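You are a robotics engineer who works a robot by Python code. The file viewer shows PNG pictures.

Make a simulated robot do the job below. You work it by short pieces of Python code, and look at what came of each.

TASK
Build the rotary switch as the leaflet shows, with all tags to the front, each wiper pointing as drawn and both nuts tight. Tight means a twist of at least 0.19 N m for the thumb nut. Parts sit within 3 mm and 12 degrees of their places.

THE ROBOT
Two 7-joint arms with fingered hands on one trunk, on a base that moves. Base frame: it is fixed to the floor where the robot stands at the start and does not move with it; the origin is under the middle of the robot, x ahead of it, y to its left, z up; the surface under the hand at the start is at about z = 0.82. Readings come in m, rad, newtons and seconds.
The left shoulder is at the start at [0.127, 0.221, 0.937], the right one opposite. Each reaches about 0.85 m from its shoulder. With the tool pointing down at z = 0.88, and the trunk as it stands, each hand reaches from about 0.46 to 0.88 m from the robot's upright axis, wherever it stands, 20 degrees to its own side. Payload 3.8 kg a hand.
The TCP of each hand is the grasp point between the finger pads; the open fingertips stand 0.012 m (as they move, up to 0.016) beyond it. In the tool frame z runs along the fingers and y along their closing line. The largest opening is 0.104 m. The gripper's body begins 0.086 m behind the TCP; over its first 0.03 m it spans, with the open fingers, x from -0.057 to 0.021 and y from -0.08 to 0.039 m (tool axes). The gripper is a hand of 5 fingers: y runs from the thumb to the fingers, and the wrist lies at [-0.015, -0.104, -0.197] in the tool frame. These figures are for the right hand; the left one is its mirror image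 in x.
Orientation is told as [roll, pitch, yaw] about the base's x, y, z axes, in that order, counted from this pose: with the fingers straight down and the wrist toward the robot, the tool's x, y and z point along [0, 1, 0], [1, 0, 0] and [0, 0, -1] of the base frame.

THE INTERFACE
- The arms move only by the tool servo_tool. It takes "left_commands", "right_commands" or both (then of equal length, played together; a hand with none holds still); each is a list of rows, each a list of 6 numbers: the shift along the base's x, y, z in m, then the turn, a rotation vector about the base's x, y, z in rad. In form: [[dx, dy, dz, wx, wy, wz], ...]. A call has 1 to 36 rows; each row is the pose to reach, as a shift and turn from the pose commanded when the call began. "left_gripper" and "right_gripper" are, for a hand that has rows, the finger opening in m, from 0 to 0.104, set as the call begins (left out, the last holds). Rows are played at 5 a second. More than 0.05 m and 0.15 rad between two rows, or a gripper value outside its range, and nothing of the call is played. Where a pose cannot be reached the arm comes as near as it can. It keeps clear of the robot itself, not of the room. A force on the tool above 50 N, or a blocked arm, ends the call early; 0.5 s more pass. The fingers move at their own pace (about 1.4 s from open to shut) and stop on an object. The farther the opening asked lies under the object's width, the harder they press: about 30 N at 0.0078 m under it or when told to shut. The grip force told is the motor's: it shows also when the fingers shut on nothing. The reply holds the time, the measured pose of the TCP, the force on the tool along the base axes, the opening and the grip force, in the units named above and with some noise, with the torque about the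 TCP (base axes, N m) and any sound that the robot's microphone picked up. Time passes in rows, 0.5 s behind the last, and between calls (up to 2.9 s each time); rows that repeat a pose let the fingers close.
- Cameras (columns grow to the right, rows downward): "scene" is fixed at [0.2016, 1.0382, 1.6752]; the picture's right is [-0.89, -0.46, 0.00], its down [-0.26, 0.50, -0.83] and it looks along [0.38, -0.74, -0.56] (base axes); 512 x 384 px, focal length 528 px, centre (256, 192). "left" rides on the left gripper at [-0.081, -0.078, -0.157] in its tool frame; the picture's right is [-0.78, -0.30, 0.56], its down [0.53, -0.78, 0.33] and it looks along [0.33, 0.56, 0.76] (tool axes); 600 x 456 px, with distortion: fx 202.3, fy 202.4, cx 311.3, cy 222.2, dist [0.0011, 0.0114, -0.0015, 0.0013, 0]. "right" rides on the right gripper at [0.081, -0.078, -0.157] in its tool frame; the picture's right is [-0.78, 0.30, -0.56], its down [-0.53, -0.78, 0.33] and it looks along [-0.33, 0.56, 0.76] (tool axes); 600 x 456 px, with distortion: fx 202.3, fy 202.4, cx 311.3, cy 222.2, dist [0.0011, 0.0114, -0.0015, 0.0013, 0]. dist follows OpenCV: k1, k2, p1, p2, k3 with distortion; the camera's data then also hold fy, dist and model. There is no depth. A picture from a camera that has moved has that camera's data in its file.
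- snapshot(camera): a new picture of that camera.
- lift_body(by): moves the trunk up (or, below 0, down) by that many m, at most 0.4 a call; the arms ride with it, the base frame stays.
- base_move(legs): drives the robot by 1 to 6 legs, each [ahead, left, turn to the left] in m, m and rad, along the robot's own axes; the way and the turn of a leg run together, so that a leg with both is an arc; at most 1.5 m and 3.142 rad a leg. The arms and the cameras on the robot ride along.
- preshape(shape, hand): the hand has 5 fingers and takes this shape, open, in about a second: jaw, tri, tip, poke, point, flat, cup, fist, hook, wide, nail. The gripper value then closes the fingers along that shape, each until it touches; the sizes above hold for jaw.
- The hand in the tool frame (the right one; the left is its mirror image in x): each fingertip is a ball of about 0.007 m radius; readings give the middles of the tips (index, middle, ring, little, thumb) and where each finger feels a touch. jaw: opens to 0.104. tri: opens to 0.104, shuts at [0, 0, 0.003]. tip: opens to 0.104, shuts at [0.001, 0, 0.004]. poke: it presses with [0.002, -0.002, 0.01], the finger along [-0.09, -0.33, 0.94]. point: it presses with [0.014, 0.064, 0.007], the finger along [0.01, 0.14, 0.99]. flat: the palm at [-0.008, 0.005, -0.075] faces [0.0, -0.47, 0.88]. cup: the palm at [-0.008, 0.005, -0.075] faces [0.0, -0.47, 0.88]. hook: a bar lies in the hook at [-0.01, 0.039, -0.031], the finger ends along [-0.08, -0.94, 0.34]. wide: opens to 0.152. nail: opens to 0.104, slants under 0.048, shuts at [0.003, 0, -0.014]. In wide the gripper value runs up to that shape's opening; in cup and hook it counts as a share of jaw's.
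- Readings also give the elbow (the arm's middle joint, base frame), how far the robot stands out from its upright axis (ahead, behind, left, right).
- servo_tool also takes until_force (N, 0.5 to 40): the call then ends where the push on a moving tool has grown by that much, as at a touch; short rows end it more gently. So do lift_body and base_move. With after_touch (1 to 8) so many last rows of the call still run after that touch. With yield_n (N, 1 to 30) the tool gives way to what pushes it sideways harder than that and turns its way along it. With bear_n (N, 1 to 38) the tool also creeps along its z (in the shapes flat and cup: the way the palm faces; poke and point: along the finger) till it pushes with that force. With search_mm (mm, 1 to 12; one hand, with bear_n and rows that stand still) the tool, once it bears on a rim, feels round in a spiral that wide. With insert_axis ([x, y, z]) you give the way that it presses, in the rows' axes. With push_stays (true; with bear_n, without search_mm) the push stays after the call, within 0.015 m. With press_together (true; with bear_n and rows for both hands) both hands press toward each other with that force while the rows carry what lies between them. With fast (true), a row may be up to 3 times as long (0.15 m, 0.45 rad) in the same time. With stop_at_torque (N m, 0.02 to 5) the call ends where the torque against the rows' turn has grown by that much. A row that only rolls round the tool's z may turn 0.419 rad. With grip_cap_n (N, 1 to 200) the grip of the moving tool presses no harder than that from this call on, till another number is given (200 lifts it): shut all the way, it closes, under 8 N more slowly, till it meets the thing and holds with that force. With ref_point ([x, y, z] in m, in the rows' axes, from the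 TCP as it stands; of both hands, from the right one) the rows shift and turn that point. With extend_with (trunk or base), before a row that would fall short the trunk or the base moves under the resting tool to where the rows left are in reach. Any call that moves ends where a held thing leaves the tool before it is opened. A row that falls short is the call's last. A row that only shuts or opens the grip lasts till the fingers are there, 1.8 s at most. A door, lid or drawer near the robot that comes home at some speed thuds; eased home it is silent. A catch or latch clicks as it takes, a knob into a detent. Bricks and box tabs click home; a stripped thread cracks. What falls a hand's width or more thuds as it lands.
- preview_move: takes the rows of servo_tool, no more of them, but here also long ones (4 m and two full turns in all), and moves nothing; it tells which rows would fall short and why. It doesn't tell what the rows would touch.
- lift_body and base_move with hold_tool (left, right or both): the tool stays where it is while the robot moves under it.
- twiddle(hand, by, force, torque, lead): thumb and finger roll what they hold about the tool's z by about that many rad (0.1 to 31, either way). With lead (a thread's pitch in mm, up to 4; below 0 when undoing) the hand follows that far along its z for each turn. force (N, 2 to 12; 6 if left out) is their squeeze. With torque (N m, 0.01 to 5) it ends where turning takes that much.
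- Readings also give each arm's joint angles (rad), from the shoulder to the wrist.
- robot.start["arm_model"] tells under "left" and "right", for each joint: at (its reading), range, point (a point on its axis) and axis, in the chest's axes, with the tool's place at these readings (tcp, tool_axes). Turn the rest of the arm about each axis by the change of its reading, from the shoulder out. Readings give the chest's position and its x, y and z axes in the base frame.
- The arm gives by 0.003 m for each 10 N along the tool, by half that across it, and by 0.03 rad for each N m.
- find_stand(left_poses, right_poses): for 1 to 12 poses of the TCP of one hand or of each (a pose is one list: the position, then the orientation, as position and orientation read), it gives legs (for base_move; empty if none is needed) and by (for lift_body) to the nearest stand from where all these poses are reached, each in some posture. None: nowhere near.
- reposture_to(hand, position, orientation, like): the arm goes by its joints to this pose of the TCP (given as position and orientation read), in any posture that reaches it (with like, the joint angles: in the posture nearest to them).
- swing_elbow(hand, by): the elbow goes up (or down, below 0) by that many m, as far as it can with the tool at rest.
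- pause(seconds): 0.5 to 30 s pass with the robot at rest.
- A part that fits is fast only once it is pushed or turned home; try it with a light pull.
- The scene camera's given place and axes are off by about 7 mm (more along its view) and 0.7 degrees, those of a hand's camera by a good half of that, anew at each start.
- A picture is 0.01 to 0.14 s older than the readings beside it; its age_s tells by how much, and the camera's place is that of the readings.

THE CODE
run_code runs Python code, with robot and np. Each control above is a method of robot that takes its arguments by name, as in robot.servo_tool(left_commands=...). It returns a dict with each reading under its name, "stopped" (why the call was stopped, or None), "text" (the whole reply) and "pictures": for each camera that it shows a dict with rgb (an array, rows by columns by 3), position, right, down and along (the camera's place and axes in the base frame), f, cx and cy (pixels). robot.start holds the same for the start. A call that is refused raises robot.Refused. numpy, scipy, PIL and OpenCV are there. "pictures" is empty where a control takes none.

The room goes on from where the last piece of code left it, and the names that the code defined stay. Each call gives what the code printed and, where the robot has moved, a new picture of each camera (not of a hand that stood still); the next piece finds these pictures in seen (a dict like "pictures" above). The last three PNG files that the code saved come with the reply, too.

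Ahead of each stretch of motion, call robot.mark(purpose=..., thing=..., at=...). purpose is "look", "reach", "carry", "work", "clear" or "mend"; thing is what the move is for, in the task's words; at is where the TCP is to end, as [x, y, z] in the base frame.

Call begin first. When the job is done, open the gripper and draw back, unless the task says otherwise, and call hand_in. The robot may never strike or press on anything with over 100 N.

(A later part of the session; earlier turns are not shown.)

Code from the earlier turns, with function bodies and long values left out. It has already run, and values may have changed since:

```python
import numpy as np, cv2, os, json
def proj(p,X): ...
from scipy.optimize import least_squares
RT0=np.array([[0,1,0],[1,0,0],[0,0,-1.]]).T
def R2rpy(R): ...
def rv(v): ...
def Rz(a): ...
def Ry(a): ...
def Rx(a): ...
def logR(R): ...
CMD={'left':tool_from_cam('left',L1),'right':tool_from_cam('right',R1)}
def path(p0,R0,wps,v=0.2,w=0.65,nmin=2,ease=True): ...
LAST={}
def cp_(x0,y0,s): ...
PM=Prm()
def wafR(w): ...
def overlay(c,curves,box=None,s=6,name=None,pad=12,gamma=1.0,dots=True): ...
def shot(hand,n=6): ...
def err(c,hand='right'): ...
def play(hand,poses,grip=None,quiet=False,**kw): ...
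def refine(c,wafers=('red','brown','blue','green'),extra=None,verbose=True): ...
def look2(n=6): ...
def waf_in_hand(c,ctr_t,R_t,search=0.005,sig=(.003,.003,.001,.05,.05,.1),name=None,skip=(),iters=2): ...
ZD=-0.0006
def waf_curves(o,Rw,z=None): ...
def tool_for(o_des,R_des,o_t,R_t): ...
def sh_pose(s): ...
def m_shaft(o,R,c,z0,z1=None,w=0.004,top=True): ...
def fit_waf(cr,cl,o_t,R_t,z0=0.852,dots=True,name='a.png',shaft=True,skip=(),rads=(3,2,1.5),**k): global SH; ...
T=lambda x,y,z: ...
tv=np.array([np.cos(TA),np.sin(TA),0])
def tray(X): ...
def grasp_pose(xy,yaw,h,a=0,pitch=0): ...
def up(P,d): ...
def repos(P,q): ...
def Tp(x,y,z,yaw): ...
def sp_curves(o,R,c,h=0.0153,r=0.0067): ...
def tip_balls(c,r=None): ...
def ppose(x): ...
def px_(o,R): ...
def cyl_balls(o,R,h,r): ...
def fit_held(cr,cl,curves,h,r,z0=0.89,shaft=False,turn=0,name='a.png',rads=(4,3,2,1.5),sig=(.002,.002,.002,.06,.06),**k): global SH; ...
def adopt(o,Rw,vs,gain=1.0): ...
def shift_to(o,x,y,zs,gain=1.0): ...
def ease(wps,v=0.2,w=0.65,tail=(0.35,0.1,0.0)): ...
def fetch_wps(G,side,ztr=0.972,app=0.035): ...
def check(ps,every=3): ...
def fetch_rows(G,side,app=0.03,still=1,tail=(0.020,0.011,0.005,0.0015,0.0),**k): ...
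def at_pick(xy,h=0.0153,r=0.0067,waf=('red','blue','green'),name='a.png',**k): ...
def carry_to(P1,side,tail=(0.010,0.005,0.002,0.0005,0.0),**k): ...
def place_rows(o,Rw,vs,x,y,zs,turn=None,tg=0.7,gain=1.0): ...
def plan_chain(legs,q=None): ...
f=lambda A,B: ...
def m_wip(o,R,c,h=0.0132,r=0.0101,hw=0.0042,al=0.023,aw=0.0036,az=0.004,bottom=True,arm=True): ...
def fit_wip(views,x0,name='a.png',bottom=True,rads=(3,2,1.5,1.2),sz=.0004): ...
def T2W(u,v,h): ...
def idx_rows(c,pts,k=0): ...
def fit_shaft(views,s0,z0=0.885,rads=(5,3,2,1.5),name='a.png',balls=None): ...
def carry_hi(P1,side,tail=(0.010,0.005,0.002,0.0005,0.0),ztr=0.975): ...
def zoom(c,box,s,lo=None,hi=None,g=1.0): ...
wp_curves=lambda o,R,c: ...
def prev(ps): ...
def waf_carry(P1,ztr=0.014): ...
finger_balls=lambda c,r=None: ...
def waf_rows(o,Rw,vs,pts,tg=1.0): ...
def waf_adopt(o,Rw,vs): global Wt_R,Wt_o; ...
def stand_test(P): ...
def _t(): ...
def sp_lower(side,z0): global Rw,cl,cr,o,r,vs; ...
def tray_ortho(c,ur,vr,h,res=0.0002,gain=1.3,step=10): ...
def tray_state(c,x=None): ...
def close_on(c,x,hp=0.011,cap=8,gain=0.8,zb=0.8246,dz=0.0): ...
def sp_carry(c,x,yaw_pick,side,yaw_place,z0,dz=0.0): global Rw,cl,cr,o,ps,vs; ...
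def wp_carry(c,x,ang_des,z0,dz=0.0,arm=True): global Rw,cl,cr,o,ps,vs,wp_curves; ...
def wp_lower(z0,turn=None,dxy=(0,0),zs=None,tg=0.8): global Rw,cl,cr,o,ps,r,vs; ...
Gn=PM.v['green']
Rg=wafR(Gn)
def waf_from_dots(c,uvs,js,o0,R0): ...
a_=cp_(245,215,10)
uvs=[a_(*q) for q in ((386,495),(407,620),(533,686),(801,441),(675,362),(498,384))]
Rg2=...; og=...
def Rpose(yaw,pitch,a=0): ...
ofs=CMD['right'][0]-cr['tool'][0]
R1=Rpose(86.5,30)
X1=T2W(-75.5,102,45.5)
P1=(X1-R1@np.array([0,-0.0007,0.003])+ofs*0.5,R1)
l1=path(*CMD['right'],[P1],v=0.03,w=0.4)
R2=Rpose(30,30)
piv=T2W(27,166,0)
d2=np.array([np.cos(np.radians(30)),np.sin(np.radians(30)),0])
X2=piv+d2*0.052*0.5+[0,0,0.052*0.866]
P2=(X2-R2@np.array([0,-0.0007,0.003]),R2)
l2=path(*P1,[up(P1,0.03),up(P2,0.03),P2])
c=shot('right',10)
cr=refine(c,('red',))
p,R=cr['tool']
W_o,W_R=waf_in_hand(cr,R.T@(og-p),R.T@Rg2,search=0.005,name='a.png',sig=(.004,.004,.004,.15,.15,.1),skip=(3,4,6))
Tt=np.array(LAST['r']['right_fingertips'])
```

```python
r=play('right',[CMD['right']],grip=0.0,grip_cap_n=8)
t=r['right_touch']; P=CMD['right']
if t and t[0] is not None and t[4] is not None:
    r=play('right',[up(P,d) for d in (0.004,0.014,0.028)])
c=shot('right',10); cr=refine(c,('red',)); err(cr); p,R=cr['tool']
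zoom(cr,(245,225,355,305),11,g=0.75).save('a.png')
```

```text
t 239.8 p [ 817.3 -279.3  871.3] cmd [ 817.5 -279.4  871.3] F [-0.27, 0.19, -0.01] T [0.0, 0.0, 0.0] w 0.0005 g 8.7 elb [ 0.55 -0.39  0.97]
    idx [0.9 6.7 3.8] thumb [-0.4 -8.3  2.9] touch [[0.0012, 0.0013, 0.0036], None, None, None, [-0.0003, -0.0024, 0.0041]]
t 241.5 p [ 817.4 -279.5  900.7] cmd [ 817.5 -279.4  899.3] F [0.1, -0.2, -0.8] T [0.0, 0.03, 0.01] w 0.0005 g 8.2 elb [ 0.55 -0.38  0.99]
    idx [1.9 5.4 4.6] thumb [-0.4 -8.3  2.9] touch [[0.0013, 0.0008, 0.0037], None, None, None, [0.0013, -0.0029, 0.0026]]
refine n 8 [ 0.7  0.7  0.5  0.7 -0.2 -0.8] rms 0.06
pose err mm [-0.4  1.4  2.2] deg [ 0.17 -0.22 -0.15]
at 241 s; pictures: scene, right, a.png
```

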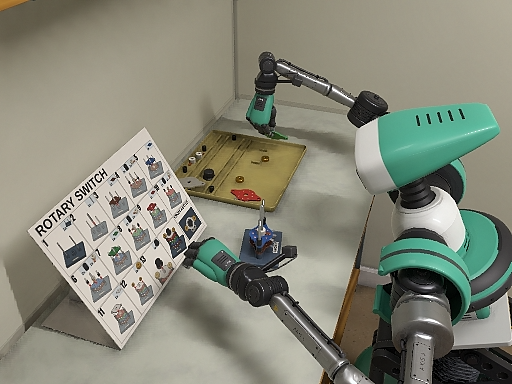

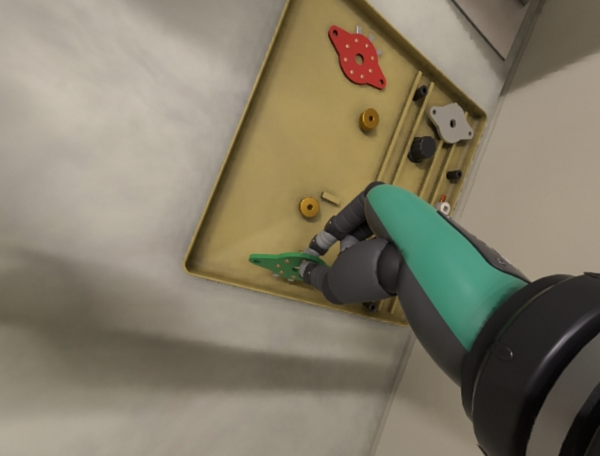

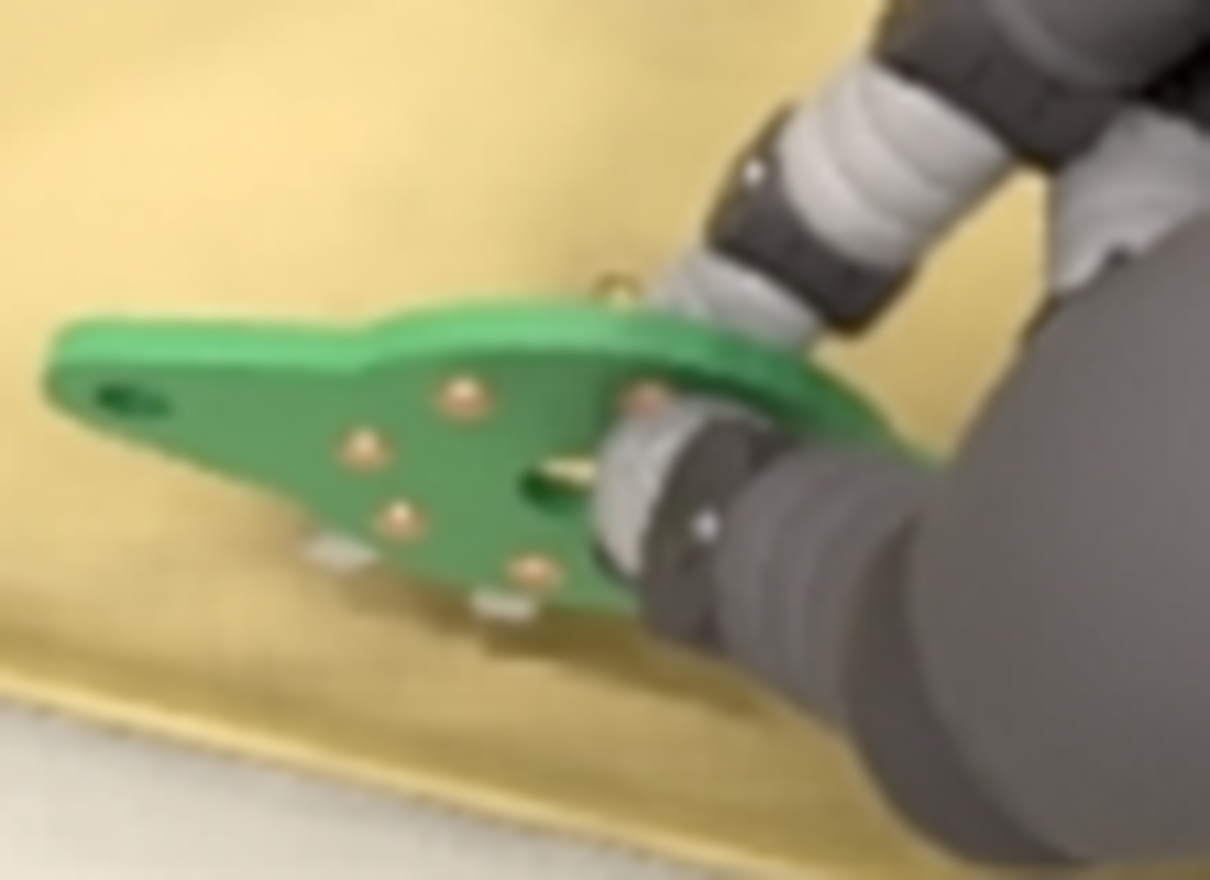

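```python
a_=cp_(245,225,11); p,R=cr['tool']
uvs=[a_(*q) for q in ((365,447),(400,518),(534,571),(464,395),(648,397),(128,400))]
L=np.array([[.02*np.cos(j*np.pi/4),.02*np.sin(j*np.pi/4),0] for j in (0,1,2,7,6)]+[[0.04,0,-0.001]])
F=lambda x:np.r_[((proj(cr,p+(W_o+x[:3]+L@(W_R@rv(x[3:])).T)@R.T)-np.array(uvs))/0.3).ravel(),((W_R@rv(x[3:])).T@(np.array([0.001,-0.001,0.0035])-W_o-x[:3]))[2:]/0.0005+0.0026/0.0005]
o_=least_squares(F,np.zeros(6),x_scale=[.01]*3+[.1]*3); Go=W_o+o_.x[:3]; GR=W_R@rv(o_.x[3:]); print(o_.fun.round(1),Go*1000); print(GR.round(2))
Rw_=R@GR; print('tilt',np.degrees(np.arccos(Rw_[2,2])),'normal az',np.degrees(np.arctan2(Rw_[1,2],Rw_[0,2])),'in-plane',np.degrees(np.arctan2(-Rw_[2,0],-Rw_[2,1])))
# wanted: leaning 58 deg, two tags level, falling toward azimuth 26
RF=Rz(26)@Ry(-58)@Rz(-26)@Rz(132); piv_w=np.array([0.0346*np.sin(np.radians(16)),0.0346*np.cos(np.radians(16)),-0.0026])
piv=T2W(28.5,165,1.0); P2=tool_for(piv-RF@piv_w,RF,Go,GR); print(P2[0],np.degrees(R2rpy(P2[1])))
P=CMD['right']; ps=path(*P,[(0.5*(P[0]+P2[0])*[1,1,0]+[0,0,0.912],rv(0.5*logR(P2[1]@P[1].T))@P[1]),up(P2,0.028),up(P2,0.006)],v=0.1,w=0.5); check(ps)
for Q in ps[::2]:
    Y=np.array([[0,36],[19,30.5],[-19,30.5],[48,0],[-48,0]])/1000; Z=Q[0]+(Go+np.c_[Y,np.full(5,-0.0026)]@GR.T)@Q[1].T; print([np.r_[tray(z),(z[2]-0.8244)*1000].round(0).tolist() for z in Z])
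```

```text
[-1.   0.9 -0.   0.9  1.  -0.6 -0.4  0.1  1.   0.3 -0.5 -1.1  1.1] [ 1.3483 -5.4246 18.4393]
[[ 0.93 -0.32 -0.19]
 [-0.22 -0.08 -0.97]
 [ 0.29  0.94 -0.15]]
tilt 52.359058280732384 normal az -80.14229842449004 in-plane 10.733249986364488
[ 0.8922 -0.1593  0.8709] [-3.5466 23.3588 13.9018]
rows 16 min clear 0.086 min margin 0.08 max err 0.0001 end q [ 2.27  0.65 -1.48  1.    1.5  -1.67  0.25] elbow [ 0.59 -0.3   1.  ]
every row is in reach
[[-104.0, 107.0, 33.0], [-103.0, 87.0, 35.0], [-98.0, 124.0, 40.0], [-88.0, 53.0, 54.0], [-77.0, 147.0, 68.0]]
[[-89.0, 114.0, 39.0], [-85.0, 95.0, 40.0], [-87.0, 133.0, 46.0], [-64.0, 63.0, 59.0], [-69.0, 158.0, 75.0]]
[[-71.0, 123.0, 43.0], [-63.0, 105.0, 43.0], [-72.0, 141.0, 50.0], [-37.0, 77.0, 62.0], [-60.0, 169.0, 79.0]]
[[-52.0, 132.0, 44.0], [-41.0, 116.0, 44.0], [-57.0, 150.0, 52.0], [-10.0, 93.0, 63.0], [-50.0, 179.0, 82.0]]
[[-30.0, 144.0, 43.0], [-16.0, 130.0, 43.0], [-37.0, 160.0, 51.0], [19.0, 113.0, 61.0], [-37.0, 189.0, 82.0]]
[[-4.0, 158.0, 39.0], [12.0, 147.0, 39.0], [-15.0, 172.0, 48.0], [49.0, 137.0, 57.0], [-20.0, 201.0, 79.0]]
[[15.0, 168.0, 33.0], [33.0, 160.0, 33.0], [2.0, 179.0, 42.0], [71.0, 156.0, 51.0], [-8.0, 205.0, 73.0]]
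[[19.0, 168.0, 14.0], [38.0, 162.0, 14.0], [5.0, 179.0, 23.0], [76.0, 161.0, 32.0], [-7.0, 203.0, 55.0]]
at 241 s; pictures: scene
```

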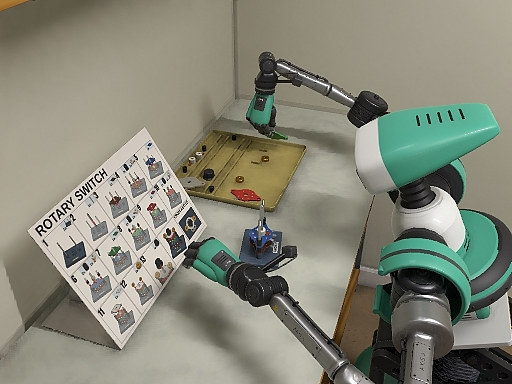

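```python
piv=T2W(28.5,167.5,1.0); P2=tool_for(piv-RF@piv_w,RF,Go,GR); P2=(P2[0]-np.array([0,0.001,0.001]),P2[1])
P=CMD['right']; ps=path(*P,[(0.5*(P[0]+P2[0])*[1,1,0]+[0,0,0.910],rv(0.5*logR(P2[1]@P[1].T))@P[1]),up(P2,0.028),up(P2,0.012)],v=0.1,w=0.55)+[up(P2,0.008),up(P2,0.007)]
robot.mark(purpose='mend',thing='green wafer',at=P2[0].round(4).tolist())
r=play('right',ps)
c=shot('right',10); cr=refine(c,('red',)); err(cr); p,R=cr['tool']
Y=np.array([[0,36],[19,30.5],[-19,30.5],[48,0],[-48,0]])/1000; Z=p+(Go+np.c_[Y,np.full(5,-0.0026)]@GR.T)@R.T; print([np.r_[tray(z),(z[2]-0.8244)*1000].round(0).tolist() for z in Z])
overlay(cr,waf_curves(p+R@Go,R@GR),s=9,pad=15,gamma=0.8,name='a.png')
```

```text
t 245.0 p [ 894.7 -160.7  878. ] cmd [ 894.7 -159.9  876.9] F [-0.6, -0.2, -0.5] T [-0.03, 0.01, 0.0] w 0.0005 g 7.5 elb [ 0.6 -0.3  1. ]
    idx [1.9 5.4 4.6] thumb [ 0.5 -7.5  2.2] touch [[0.0003, 0.0016, 0.0035], None, None, None, [0.0016, -0.0022, 0.0042]]
refine n 8 [-0.6 -0.8 -0.3 -0.1 -0.3  1.5] rms 0.07
pose err mm [-0.3  0.2  3. ] deg [-0.25 -0.09  0.33]
[[18.0, 170.0, 10.0], [37.0, 164.0, 10.0], [4.0, 181.0, 19.0], [75.0, 163.0, 28.0], [-8.0, 206.0, 51.0]]
at 245 s; pictures: scene, right, a.png
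```

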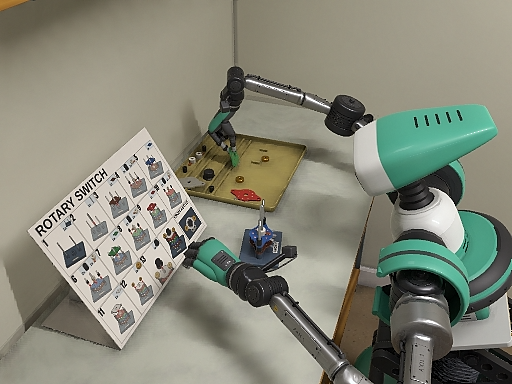

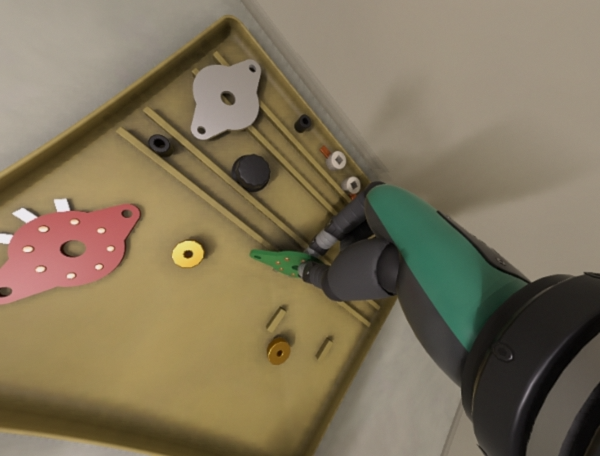

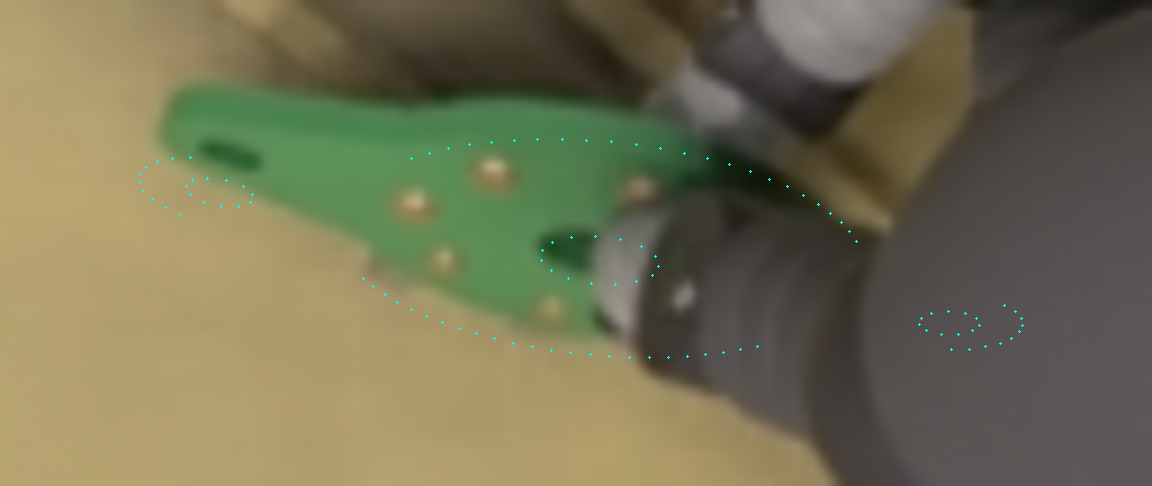

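```python
uvs_=[proj(cr,cv_) for cv_ in waf_curves(p+R@Go,R@GR)]; al=np.vstack(uvs_); x0_,y0_=int(al[:,0].min()-15),int(al[:,1].min()-15); a_=cp_(x0_,y0_,9)
uvs=[a_(*q) for q in ((414,205),(445,262),(551,309),(494,172),(639,189),(229,155))]
F=lambda x:np.r_[((proj(cr,p+(Go+x[:3]+L@(GR@rv(x[3:])).T)@R.T)-np.array(uvs))/0.3).ravel(),((GR@rv(x[3:])).T@(np.array([0.001,-0.0003,0.0038])-Go-x[:3]))[2:]/0.0005+0.0026/0.0005]
o_=least_squares(F,np.zeros(6),x_scale=[.01]*3+[.1]*3); Go=Go+o_.x[:3]; GR=GR@rv(o_.x[3:]); print(o_.fun.round(1),Go*1000); print(GR.round(2))
Rw_=R@GR; print('tilt',np.degrees(np.arccos(Rw_[2,2])),'normal az',np.degrees(np.arctan2(Rw_[1,2],Rw_[0,2])),'in-plane',np.degrees(np.arctan2(-Rw_[2,0],-Rw_[2,1])))
Z=p+(Go+np.c_[Y,np.full(5,-0.0026)]@GR.T)@R.T; print([np.r_[tray(z),(z[2]-0.8244)*1000].round(0).tolist() for z in Z])
P2=tool_for(piv-RF@piv_w,RF,Go,GR); print(P2[0],np.degrees(R2rpy(P2[1])),p)
```

```text
[-0.5  1.  -0.3  0.4  1.  -0.3 -0.9  0.8  1.  -0.1 -0.4 -1.3  1.1] [ 1.4668 -3.6151 20.5524]
[[ 0.94 -0.31 -0.14]
 [-0.15 -0.02 -0.99]
 [ 0.3   0.95 -0.07]]
tilt 62.38384796857575 normal az -157.275401692964 in-plane 18.02881642952008
[[18.0, 173.0, 7.0], [38.0, 168.0, 6.0], [4.0, 182.0, 16.0], [76.0, 167.0, 24.0], [-9.0, 204.0, 50.0]]
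[ 0.8951 -0.1584  0.8726] [-2.6488 27.9352 16.8991] [ 0.8944 -0.1597  0.88  ]
at 245 s; pictures: none, as the robot has not moved
```

```python
P=CMD['right']; d=-tv*0.003
r=play('right',[(P[0]+d*0.7+[0,0,-0.002],P[1]),(P[0]+d+[0,0,-0.0045],P[1]),(P[0]+d+[0,0,-0.006],P[1])],until_force=2)
r=play('right',[CMD['right']],grip=0.090)
c=shot('right',10); cr=refine(c,('red',)); err(cr); tray_state(cr)
zoom(cr,(240,200,370,330),9,g=0.75).save('a.png')
```

```text
t 246.5 p [ 891.  -160.7  872.5] cmd [ 891.7 -160.3  870.9] F [0.3, 0.7, 0.5] T [0.0, 0.05, -0.01] w 0.0005 g 8.1 elb [ 0.59 -0.31  0.99]
    idx [1.6 7.1 5.1] thumb [ 1.4 -6.4  3.2] touch [[0.0005, 0.0025, 0.0035], None, None, None, [0.001, -0.002, 0.0041]]
t 248.6 p [ 890.9 -160.8  872.3] cmd [ 891.7 -160.3  870.9] F [-0.02, -0.08, -0.07] T [-0.03, -0.02, 0.02] w 0.092 g 0.1 elb [ 0.6  -0.31  0.99]
    idx [-0.6 51.7  4.1] thumb [  0.8 -52.8   2.5] touch None
refine n 8 [-0.7  1.   0.3  0.6 -0.   0.4] rms 0.09
pose err mm [-0.9  0.8  2.3] deg [-0.13 -0.08  0.32]
idx [ 38.7 236.9] h 24.6; thumb [ 29.8 141.9] h 67.4; part
at 249 s; pictures: scene, right, a.png
```

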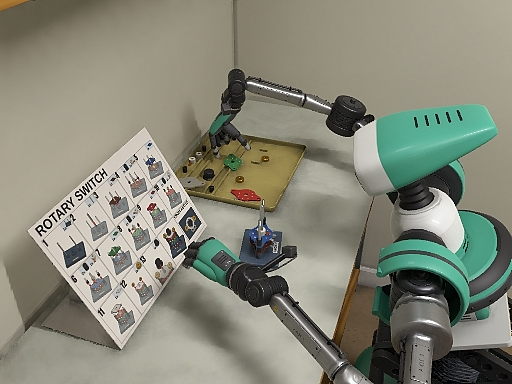

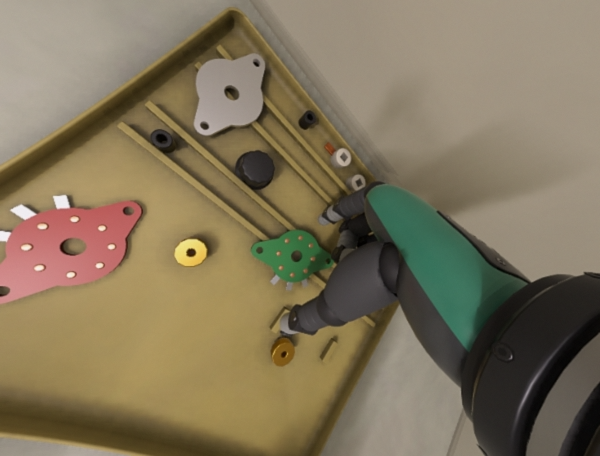

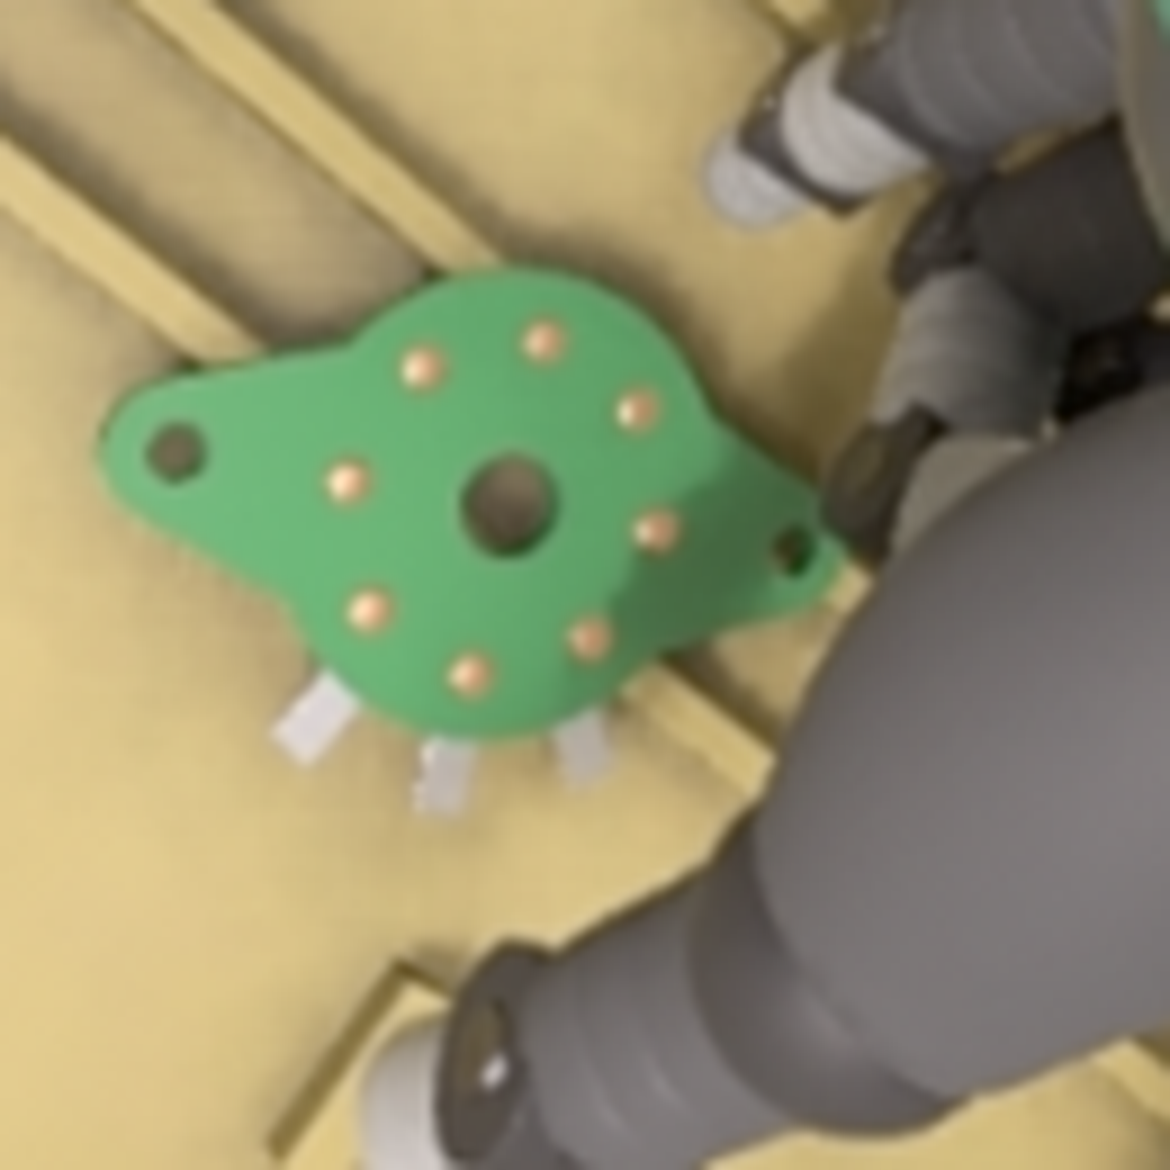

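```python
a_=cp_(240,200,9)
uvs=[a_(*q) for q in ((348,481),(369,610),(470,675),(590,639),(656,529),(637,410),(543,342),(423,368))]
og,Rg=waf_from_dots(cr,uvs,range(8),T2W(39,198,12),Rz(132)); print(tray(og),(og[2]-0.8244)*1000,'tilt',np.degrees(np.arccos(Rg[2,2])),'long',np.degrees(np.arctan2(Rg[1,0],Rg[0,0])))
ang=np.arange(8)*np.pi/4; L8=np.c_[.02*np.cos(ang),.02*np.sin(ang),np.zeros(8)]
o_=least_squares(lambda x:(proj(cr,np.array([x[0],x[1],0.8367])+L8@rv([0,0,x[2]]).T)-np.array(uvs)).ravel(),[og[0],og[1],2.3]); print(o_.x,np.sqrt(np.mean(o_.fun**2)),tray(o_.x),np.degrees(o_.x[2]))
PM.v['green']=np.array([o_.x[0],o_.x[1],0.8367,o_.x[2],0,0]); Gn=PM.v['green']; Rg=wafR(Gn)
yg=np.degrees(Gn[3])+90-180-50.5; print(yg)
for rr in (35,40):
    for s in (1,-1): print(tray(Gn[:3]+s*rr/1000*np.array([np.cos(np.radians(yg)),np.sin(np.radians(yg)),0])).round(1),end=' ')
```

```text
rms 0.08
[ 33.5044 189.3759] 11.496872040263838 tilt 0.3929526539818937 long 125.07834405720635
[ 0.8891 -0.1605  2.1826] 0.08996712533575113 [ 33.8495 189.3089] 125.0513615984881
-15.448638401511914
[ 20.  221.4] [ 47.7 157.2] [ 18. 226.] [ 49.7 152.6]
at 249 s; pictures: none, as the robot has not moved
```

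```python
G=grasp_pose(Gn[:2],yg,0.0094); H=up(G,0.014)
ps=path(*CMD['right'],[up(G,0.026),up(G,0.018)],v=0.1,w=0.6)+[up(G,0.015),H]; check(ps)
robot.mark(purpose='reach',thing='green wafer',at=G[0].round(4).tolist())
r=play('right',ps,grip=0.066)
c=shot('right',8); cr=refine(c,('red','green')); err(cr); gmid=Gn[:3]-[0,0,0.0021]; tray_state(cr,gmid)
p,R=cr['tool']; overlay(cr,waf_curves(Gn[:3],Rg),s=8,pad=22,gamma=0.8,name='a.png')
print('wafer centre in tool',(R.T@(gmid-p)*1000).round(1))
```

```text
rows 10 min clear 0.082 min margin 0.36 max err 0.0001 end q [ 2.27  0.93 -1.56  1.62  1.15 -1.49  1.11] elbow [ 0.56 -0.38  0.98]
every row is in reach
t 250.9 p [ 890.4 -160.8  853. ] cmd [ 889.2 -161.1  851.9] F [0.6, 0.4, 0.0] T [-0.01, -0.01, 0.01] w 0.063 g 0.0 elb [ 0.56 -0.38  0.98]
    idx [-0.2 39.8  4.2] thumb [ -0.1 -40.9   3.5] touch None
refine n 8 [ 0.  -0.7 -0.2  0.2  0.1 -0.2] rms 0.36
pose err mm [0.1 0.1 2.3] deg [-0.15 -0.01 -0.08]
idx [ 17.2 225.9] h 25.7; thumb [ 49.4 151.9] h 26.3; part [ 33.8 189.3]
wafer centre in tool [ 0.6 -0.4 19.6]
at 251 s; pictures: scene, right, a.png
```

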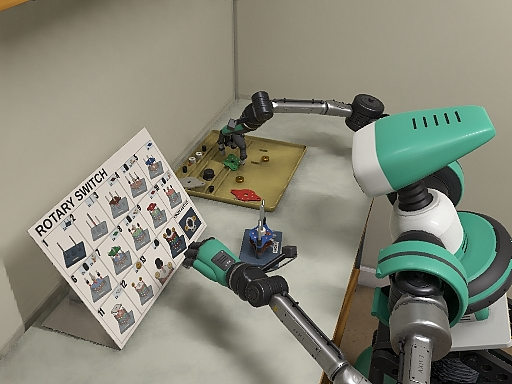

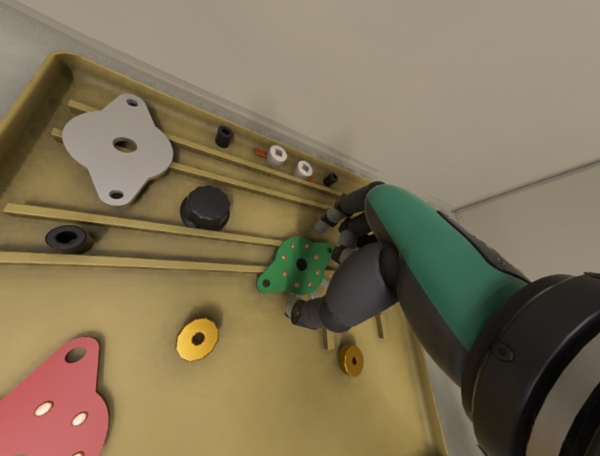

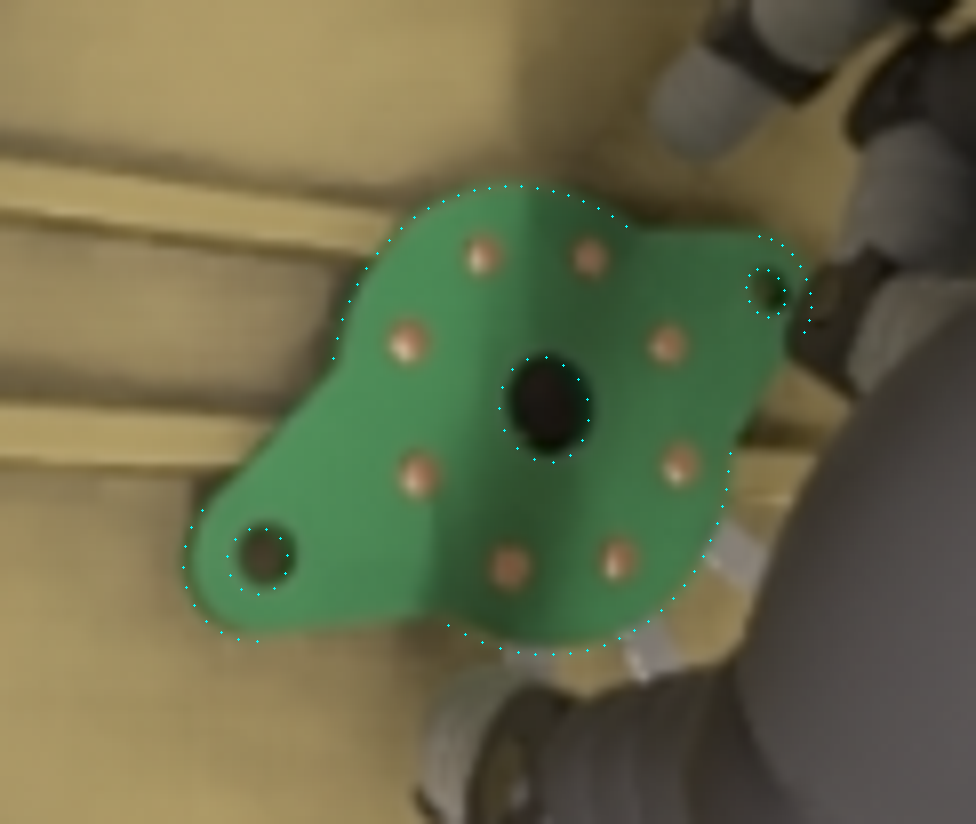

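```python
p,R=CMD['right']; d=cr['tool'][1]@np.array([0.0004,0,0]); d[2]=-0.0155
r=play('right',[(p+d*k,R) for k in (0.35,0.7,0.92,1.0)],until_force=2.0)
c=shot('right',8); cr=refine(c,('red','green')); err(cr); p,R=cr['tool']; tray_state(cr,gmid)
print('wafer centre in tool',(R.T@(gmid-p)*1000).round(1))
```

```text
t 252.1 p [ 889.6 -161.5  836.9] cmd [ 889.3 -160.7  836.4] F [0.0, 0.7, -0.2] T [-0.02, -0.02, -0.01] w 0.063 g 0.0 elb [ 0.56 -0.38  0.97]
    idx [-0.2 39.8  4.2] thumb [ -0.1 -40.9   3.5] touch None
refine n 8 [ 1.4  0.3 -0.8  0.4  0.  -0.2] rms 0.37
pose err mm [ 0.4 -0.1  1.3] deg [-0.22 -0.07 -0.15]
idx [ 17.3 226.3] h 9.2; thumb [ 49.5 152.4] h 9.7; part [ 33.8 189.3]
wafer centre in tool [ 0.2 -0.8  3.1]
at 252 s; pictures: scene, right
```

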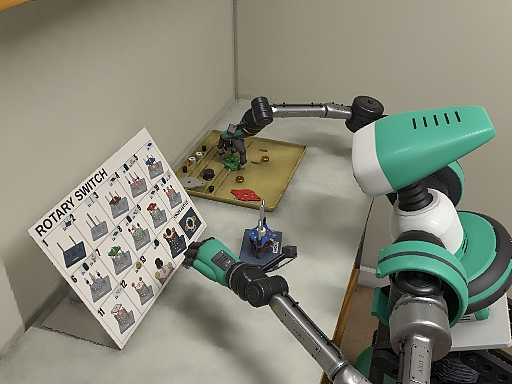

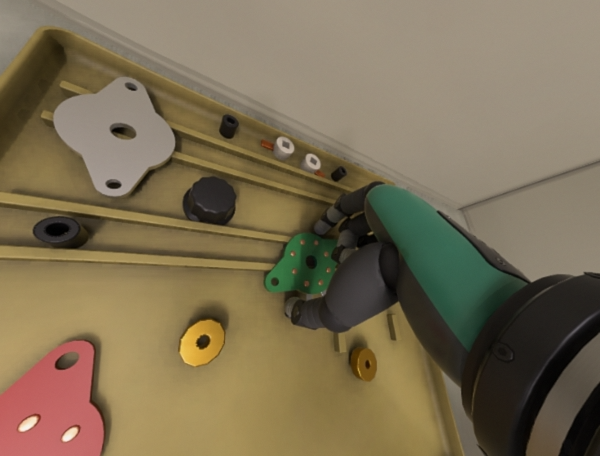

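```python
r=play('right',[CMD['right']],grip=0.044,grip_cap_n=8)
t=r['right_touch']; P=CMD['right']
if t and t[0] is not None and t[4] is not None and r['right_width']>0.047 and abs(t[0][2]-t[4][2])<0.005:
    robot.mark(purpose='carry',thing='green wafer',at=up(P,0.024)[0].round(4).tolist())
    r=play('right',[up(P,d) for d in (0.004,0.012,0.024)])
c=shot('right',8); cr=refine(c,('red',)); err(cr)
W_o,W_R=waf_in_hand(cr,[0.0002,-0.0008,0.001],P[1].T@Rg,name='a.png')
```

```text
t 253.4 p [ 890.  -161.4  836.5] cmd [ 889.3 -160.7  836.4] F [0.11, 0.14, 0.18] T [-0.02, -0.01, -0.01] w 0.049 g 8.0 elb [ 0.56 -0.38  0.97]
    idx [-0.3 30.8  4.6] thumb [ -0.5 -34.7   2.3] touch [[0.0011, 0.0272, 0.0037], None, None, None, [0.0002, -0.0279, 0.0028]]
t 254.5 p [ 889.2 -161.8  860.2] cmd [ 889.3 -160.7  860.4] F [0.7, -0.6, 0.1] T [-0.01, -0.02, 0.02] w 0.0489 g 8.2 elb [ 0.56 -0.37  0.98]
    idx [-0.3 30.8  4.6] thumb [ -0.5 -34.7   2.3] touch [[0.0007, 0.0262, 0.0036], None, None, None, [0.0, -0.0284, 0.0026]]
refine: no landmarks
pose err mm [-0.1 -0.3  2.3] deg [-0.22  0.02 -0.1 ]
dots [0, 1, 2, 3, 4, 5, 6, 7] ctr [-0.3 -1.7  1.7] drot deg [0.9 1.4 1.4] sd [0.3 0.3 0.5] [0.6 0.5 0.2] res [[0.11, -0.11], [-0.74, 1.13], [0.25, -0.06], [-0.03, -0.09], [0.08, -0.03], [-0.44, 0.01], [0.22, 0.1], [0.01, -0.14]]
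at 254 s; pictures: scene, right, a.png
```

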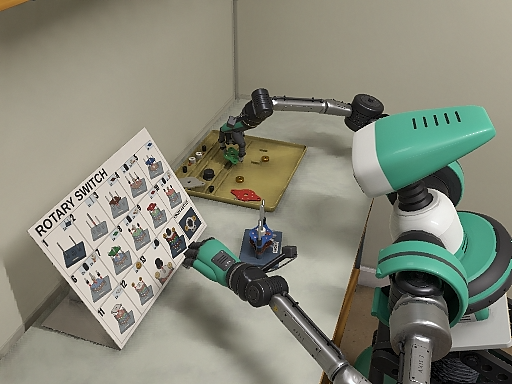

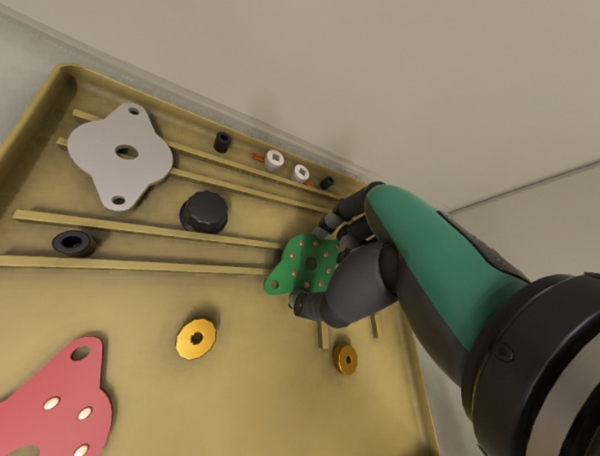

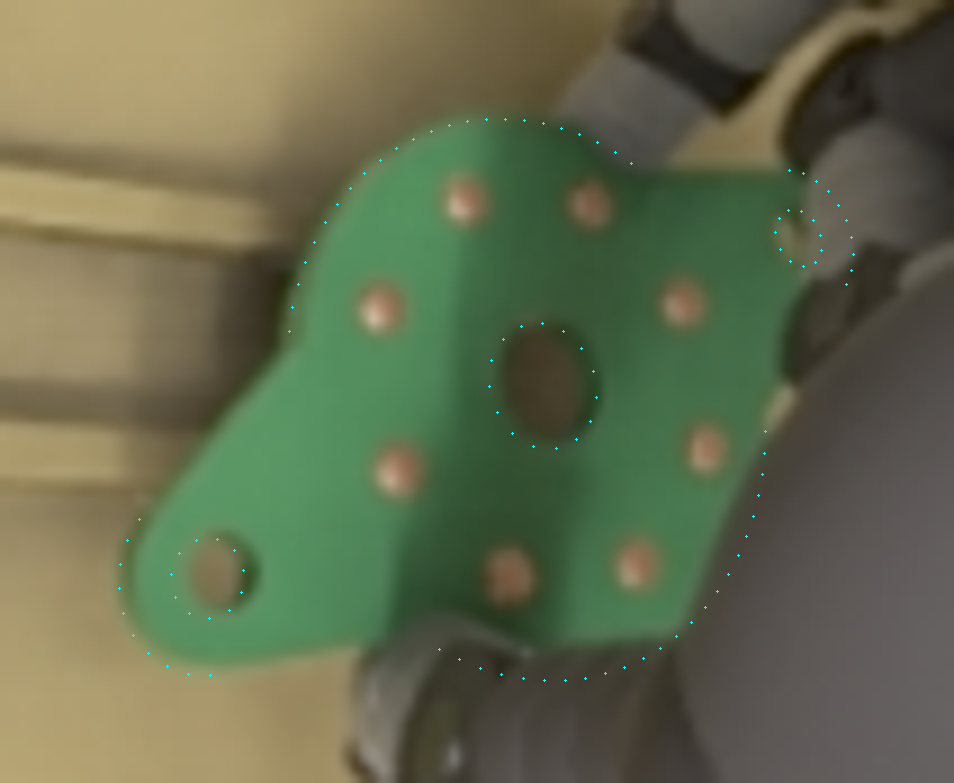

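```python
Wt_R=P[1].T@Rg@Rz(1.2); Wt_o=W_o+W_R[:,2]*ZD
SH=np.array([0.0,0.0,np.radians(-6.5),0.9568])
P1=T(0,0,SH[3]+0.003+0.0045); wps,tl=waf_carry(P1); ps=path(*CMD['right'],wps,v=0.18,w=0.6)+tl; t=prev(ps+[T(0,0,0.93)]); print(t)
if 'every row' in t:
    robot.mark(purpose='carry',thing='green wafer',at=P1[0].round(4).tolist())
    r=play('right',ps); cr,cl=look2()
    o,Rw,vs=fit_waf(cr,cl,Wt_o,Wt_R,z0=0.895,shaft=False); err(vs[0])
    overlay(vs[1],m_shaft(*sh_pose(SH),vs[1],0.9),s=4,pad=10,name='b.png')
```

```text
every row is in reach
t 258.4 p [638.6 151.4 968.3] cmd [637.5 151.1 966.6] F [-0.1, -0.2, -0.4] T [0.0, -0.01, -0.01] w 0.049 g 8.3 elb [ 0.55 -0.13  1.12]
    idx [-0.3 30.8  4.6] thumb [ -0.5 -34.7   2.3] touch [[0.0012, 0.027, 0.0042], None, None, None, [0.0003, -0.0278, 0.0031]]
refine n 9 [ 1.7  0.1  1.1 -0.3 -1.1  0.1] rms 0.12
refine n 29 [ 1.3 -0.6  0.8  0.2 -0.2 -1.4] rms 0.07
x [   2.2    0.7  966.7   -7.7  -19.7   -2.2    0.     0.  -113.4  956.8] +- [0.1 0.2 0.2 2.  3.6 2.7 0.  0.  0.  0. ] cam [[0.5, -0.2, 0.6, -0.4, -1.1, -0.5], [-0.1, 0.3, 0.5, 0.8, 0.2, -0.8]]
wafer mm [  2.2   0.7 966.7] tilt/turn deg [-0.4 -1.1 -0.1] shaft top [0. 0.] turn -6.5 z 0.9568
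  ear 1 [  2.4  40.7 963.4]
  ear -1 [  2.2 -39.3 964. ]
pose err mm [1.5 1.3 3.3] deg [-0.22 -0.3  -0.06]
at 258 s; pictures: scene, right, a.png, b.png
```

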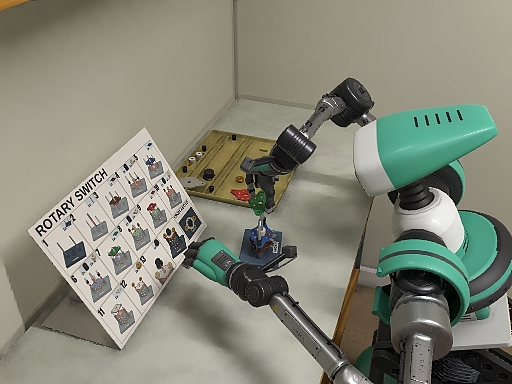

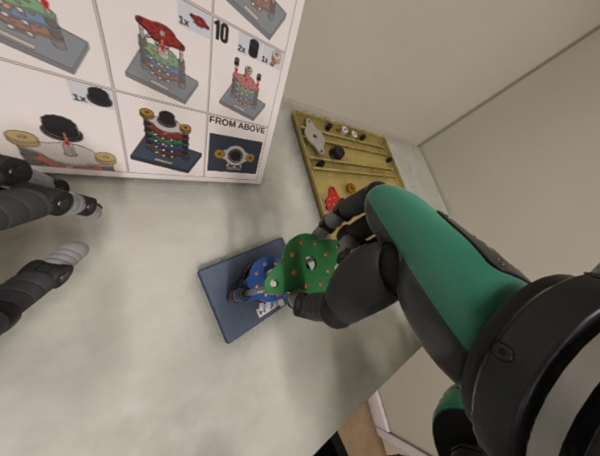

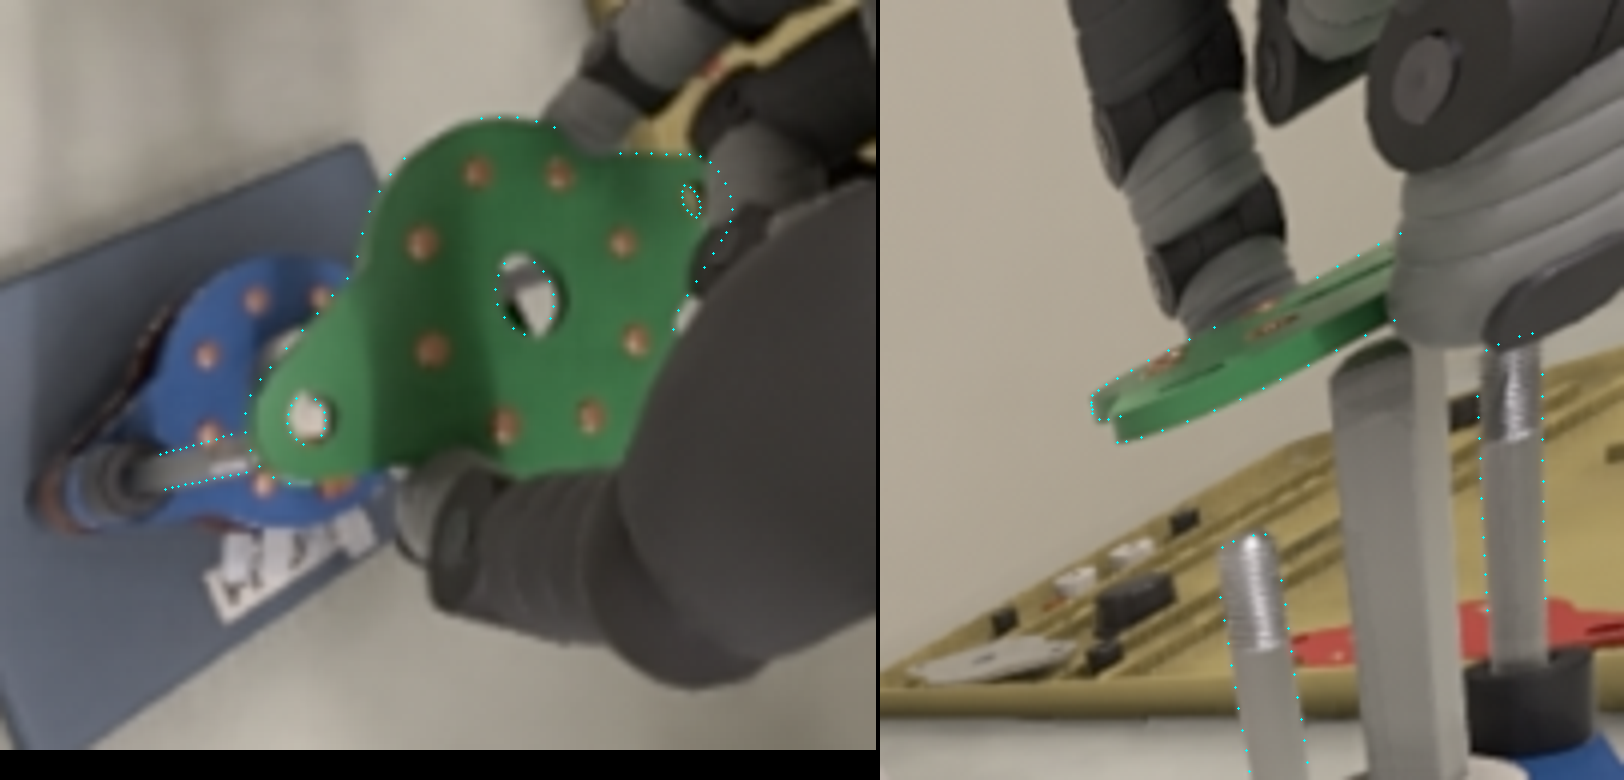

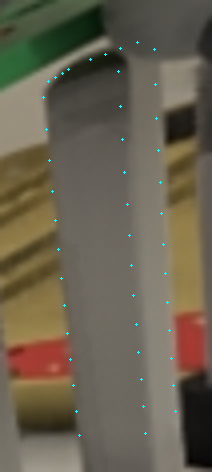

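```python
waf_adopt(o,Rw,vs)
ps=waf_rows(o,Rw,vs,[(0.6,0.2,0.9645),(0.1,0,0.962),(0.1,0,0.9595),(0.1,0,0.956),(0.1,0,0.9533),(0.1,0,0.952),(0.1,0,0.9517)])
robot.mark(purpose='carry',thing='green wafer',at=ps[-1][0].round(4).tolist())
r=play('right',ps,until_force=2.5)
cr,cl=look2(); o,Rw,vs=fit_waf(cr,cl,Wt_o,Wt_R,z0=0.895,shaft=False); err(vs[0])
```

```text
t 260.0 p [635.1 149.3 953. ] cmd [635.8 149.7 951.5] F [0.1, 0.6, -0.1] T [0.01, 0.02, 0.0] w 0.049 g 8.0 elb [ 0.55 -0.14  1.12]
    idx [-0.3 30.8  4.6] thumb [ -0.5 -34.7   2.3] touch [[0.0012, 0.0272, 0.004], None, None, None, [-0.0002, -0.0275, 0.0023]]
refine n 8 [-0.1 -0.4 -0.1 -0.4  0.1 -0.1] rms 0.17
refine n 29 [ 1.2 -0.6  0.8  0.2 -0.2 -1.3] rms 0.07
x [  -1.5   -1.7  951.2    0.3   -3.7   -1.2    0.     0.  -113.4  956.8] +- [0.1 0.2 0.2 2.3 4.1 3.  0.  0.  0.  0. ] cam [[0.4, -0.1, 0.2, -0.5, -0.8, -0.2], [-0.2, 0.4, -0.3, 0.7, 0.2, -0.6]]
wafer mm [ -1.5  -1.7 951.2] tilt/turn deg [ 0.  -0.2 -0.1] shaft top [0. 0.] turn -6.5 z 0.9568
  ear 1 [ -1.4  38.3 948.3]
  ear -1 [ -1.5 -41.7 948.2]
pose err mm [ 0.6 -0.3  3.3] deg [-0.29 -0.26 -0.21]
at 260 s; pictures: scene, right, a.png
```

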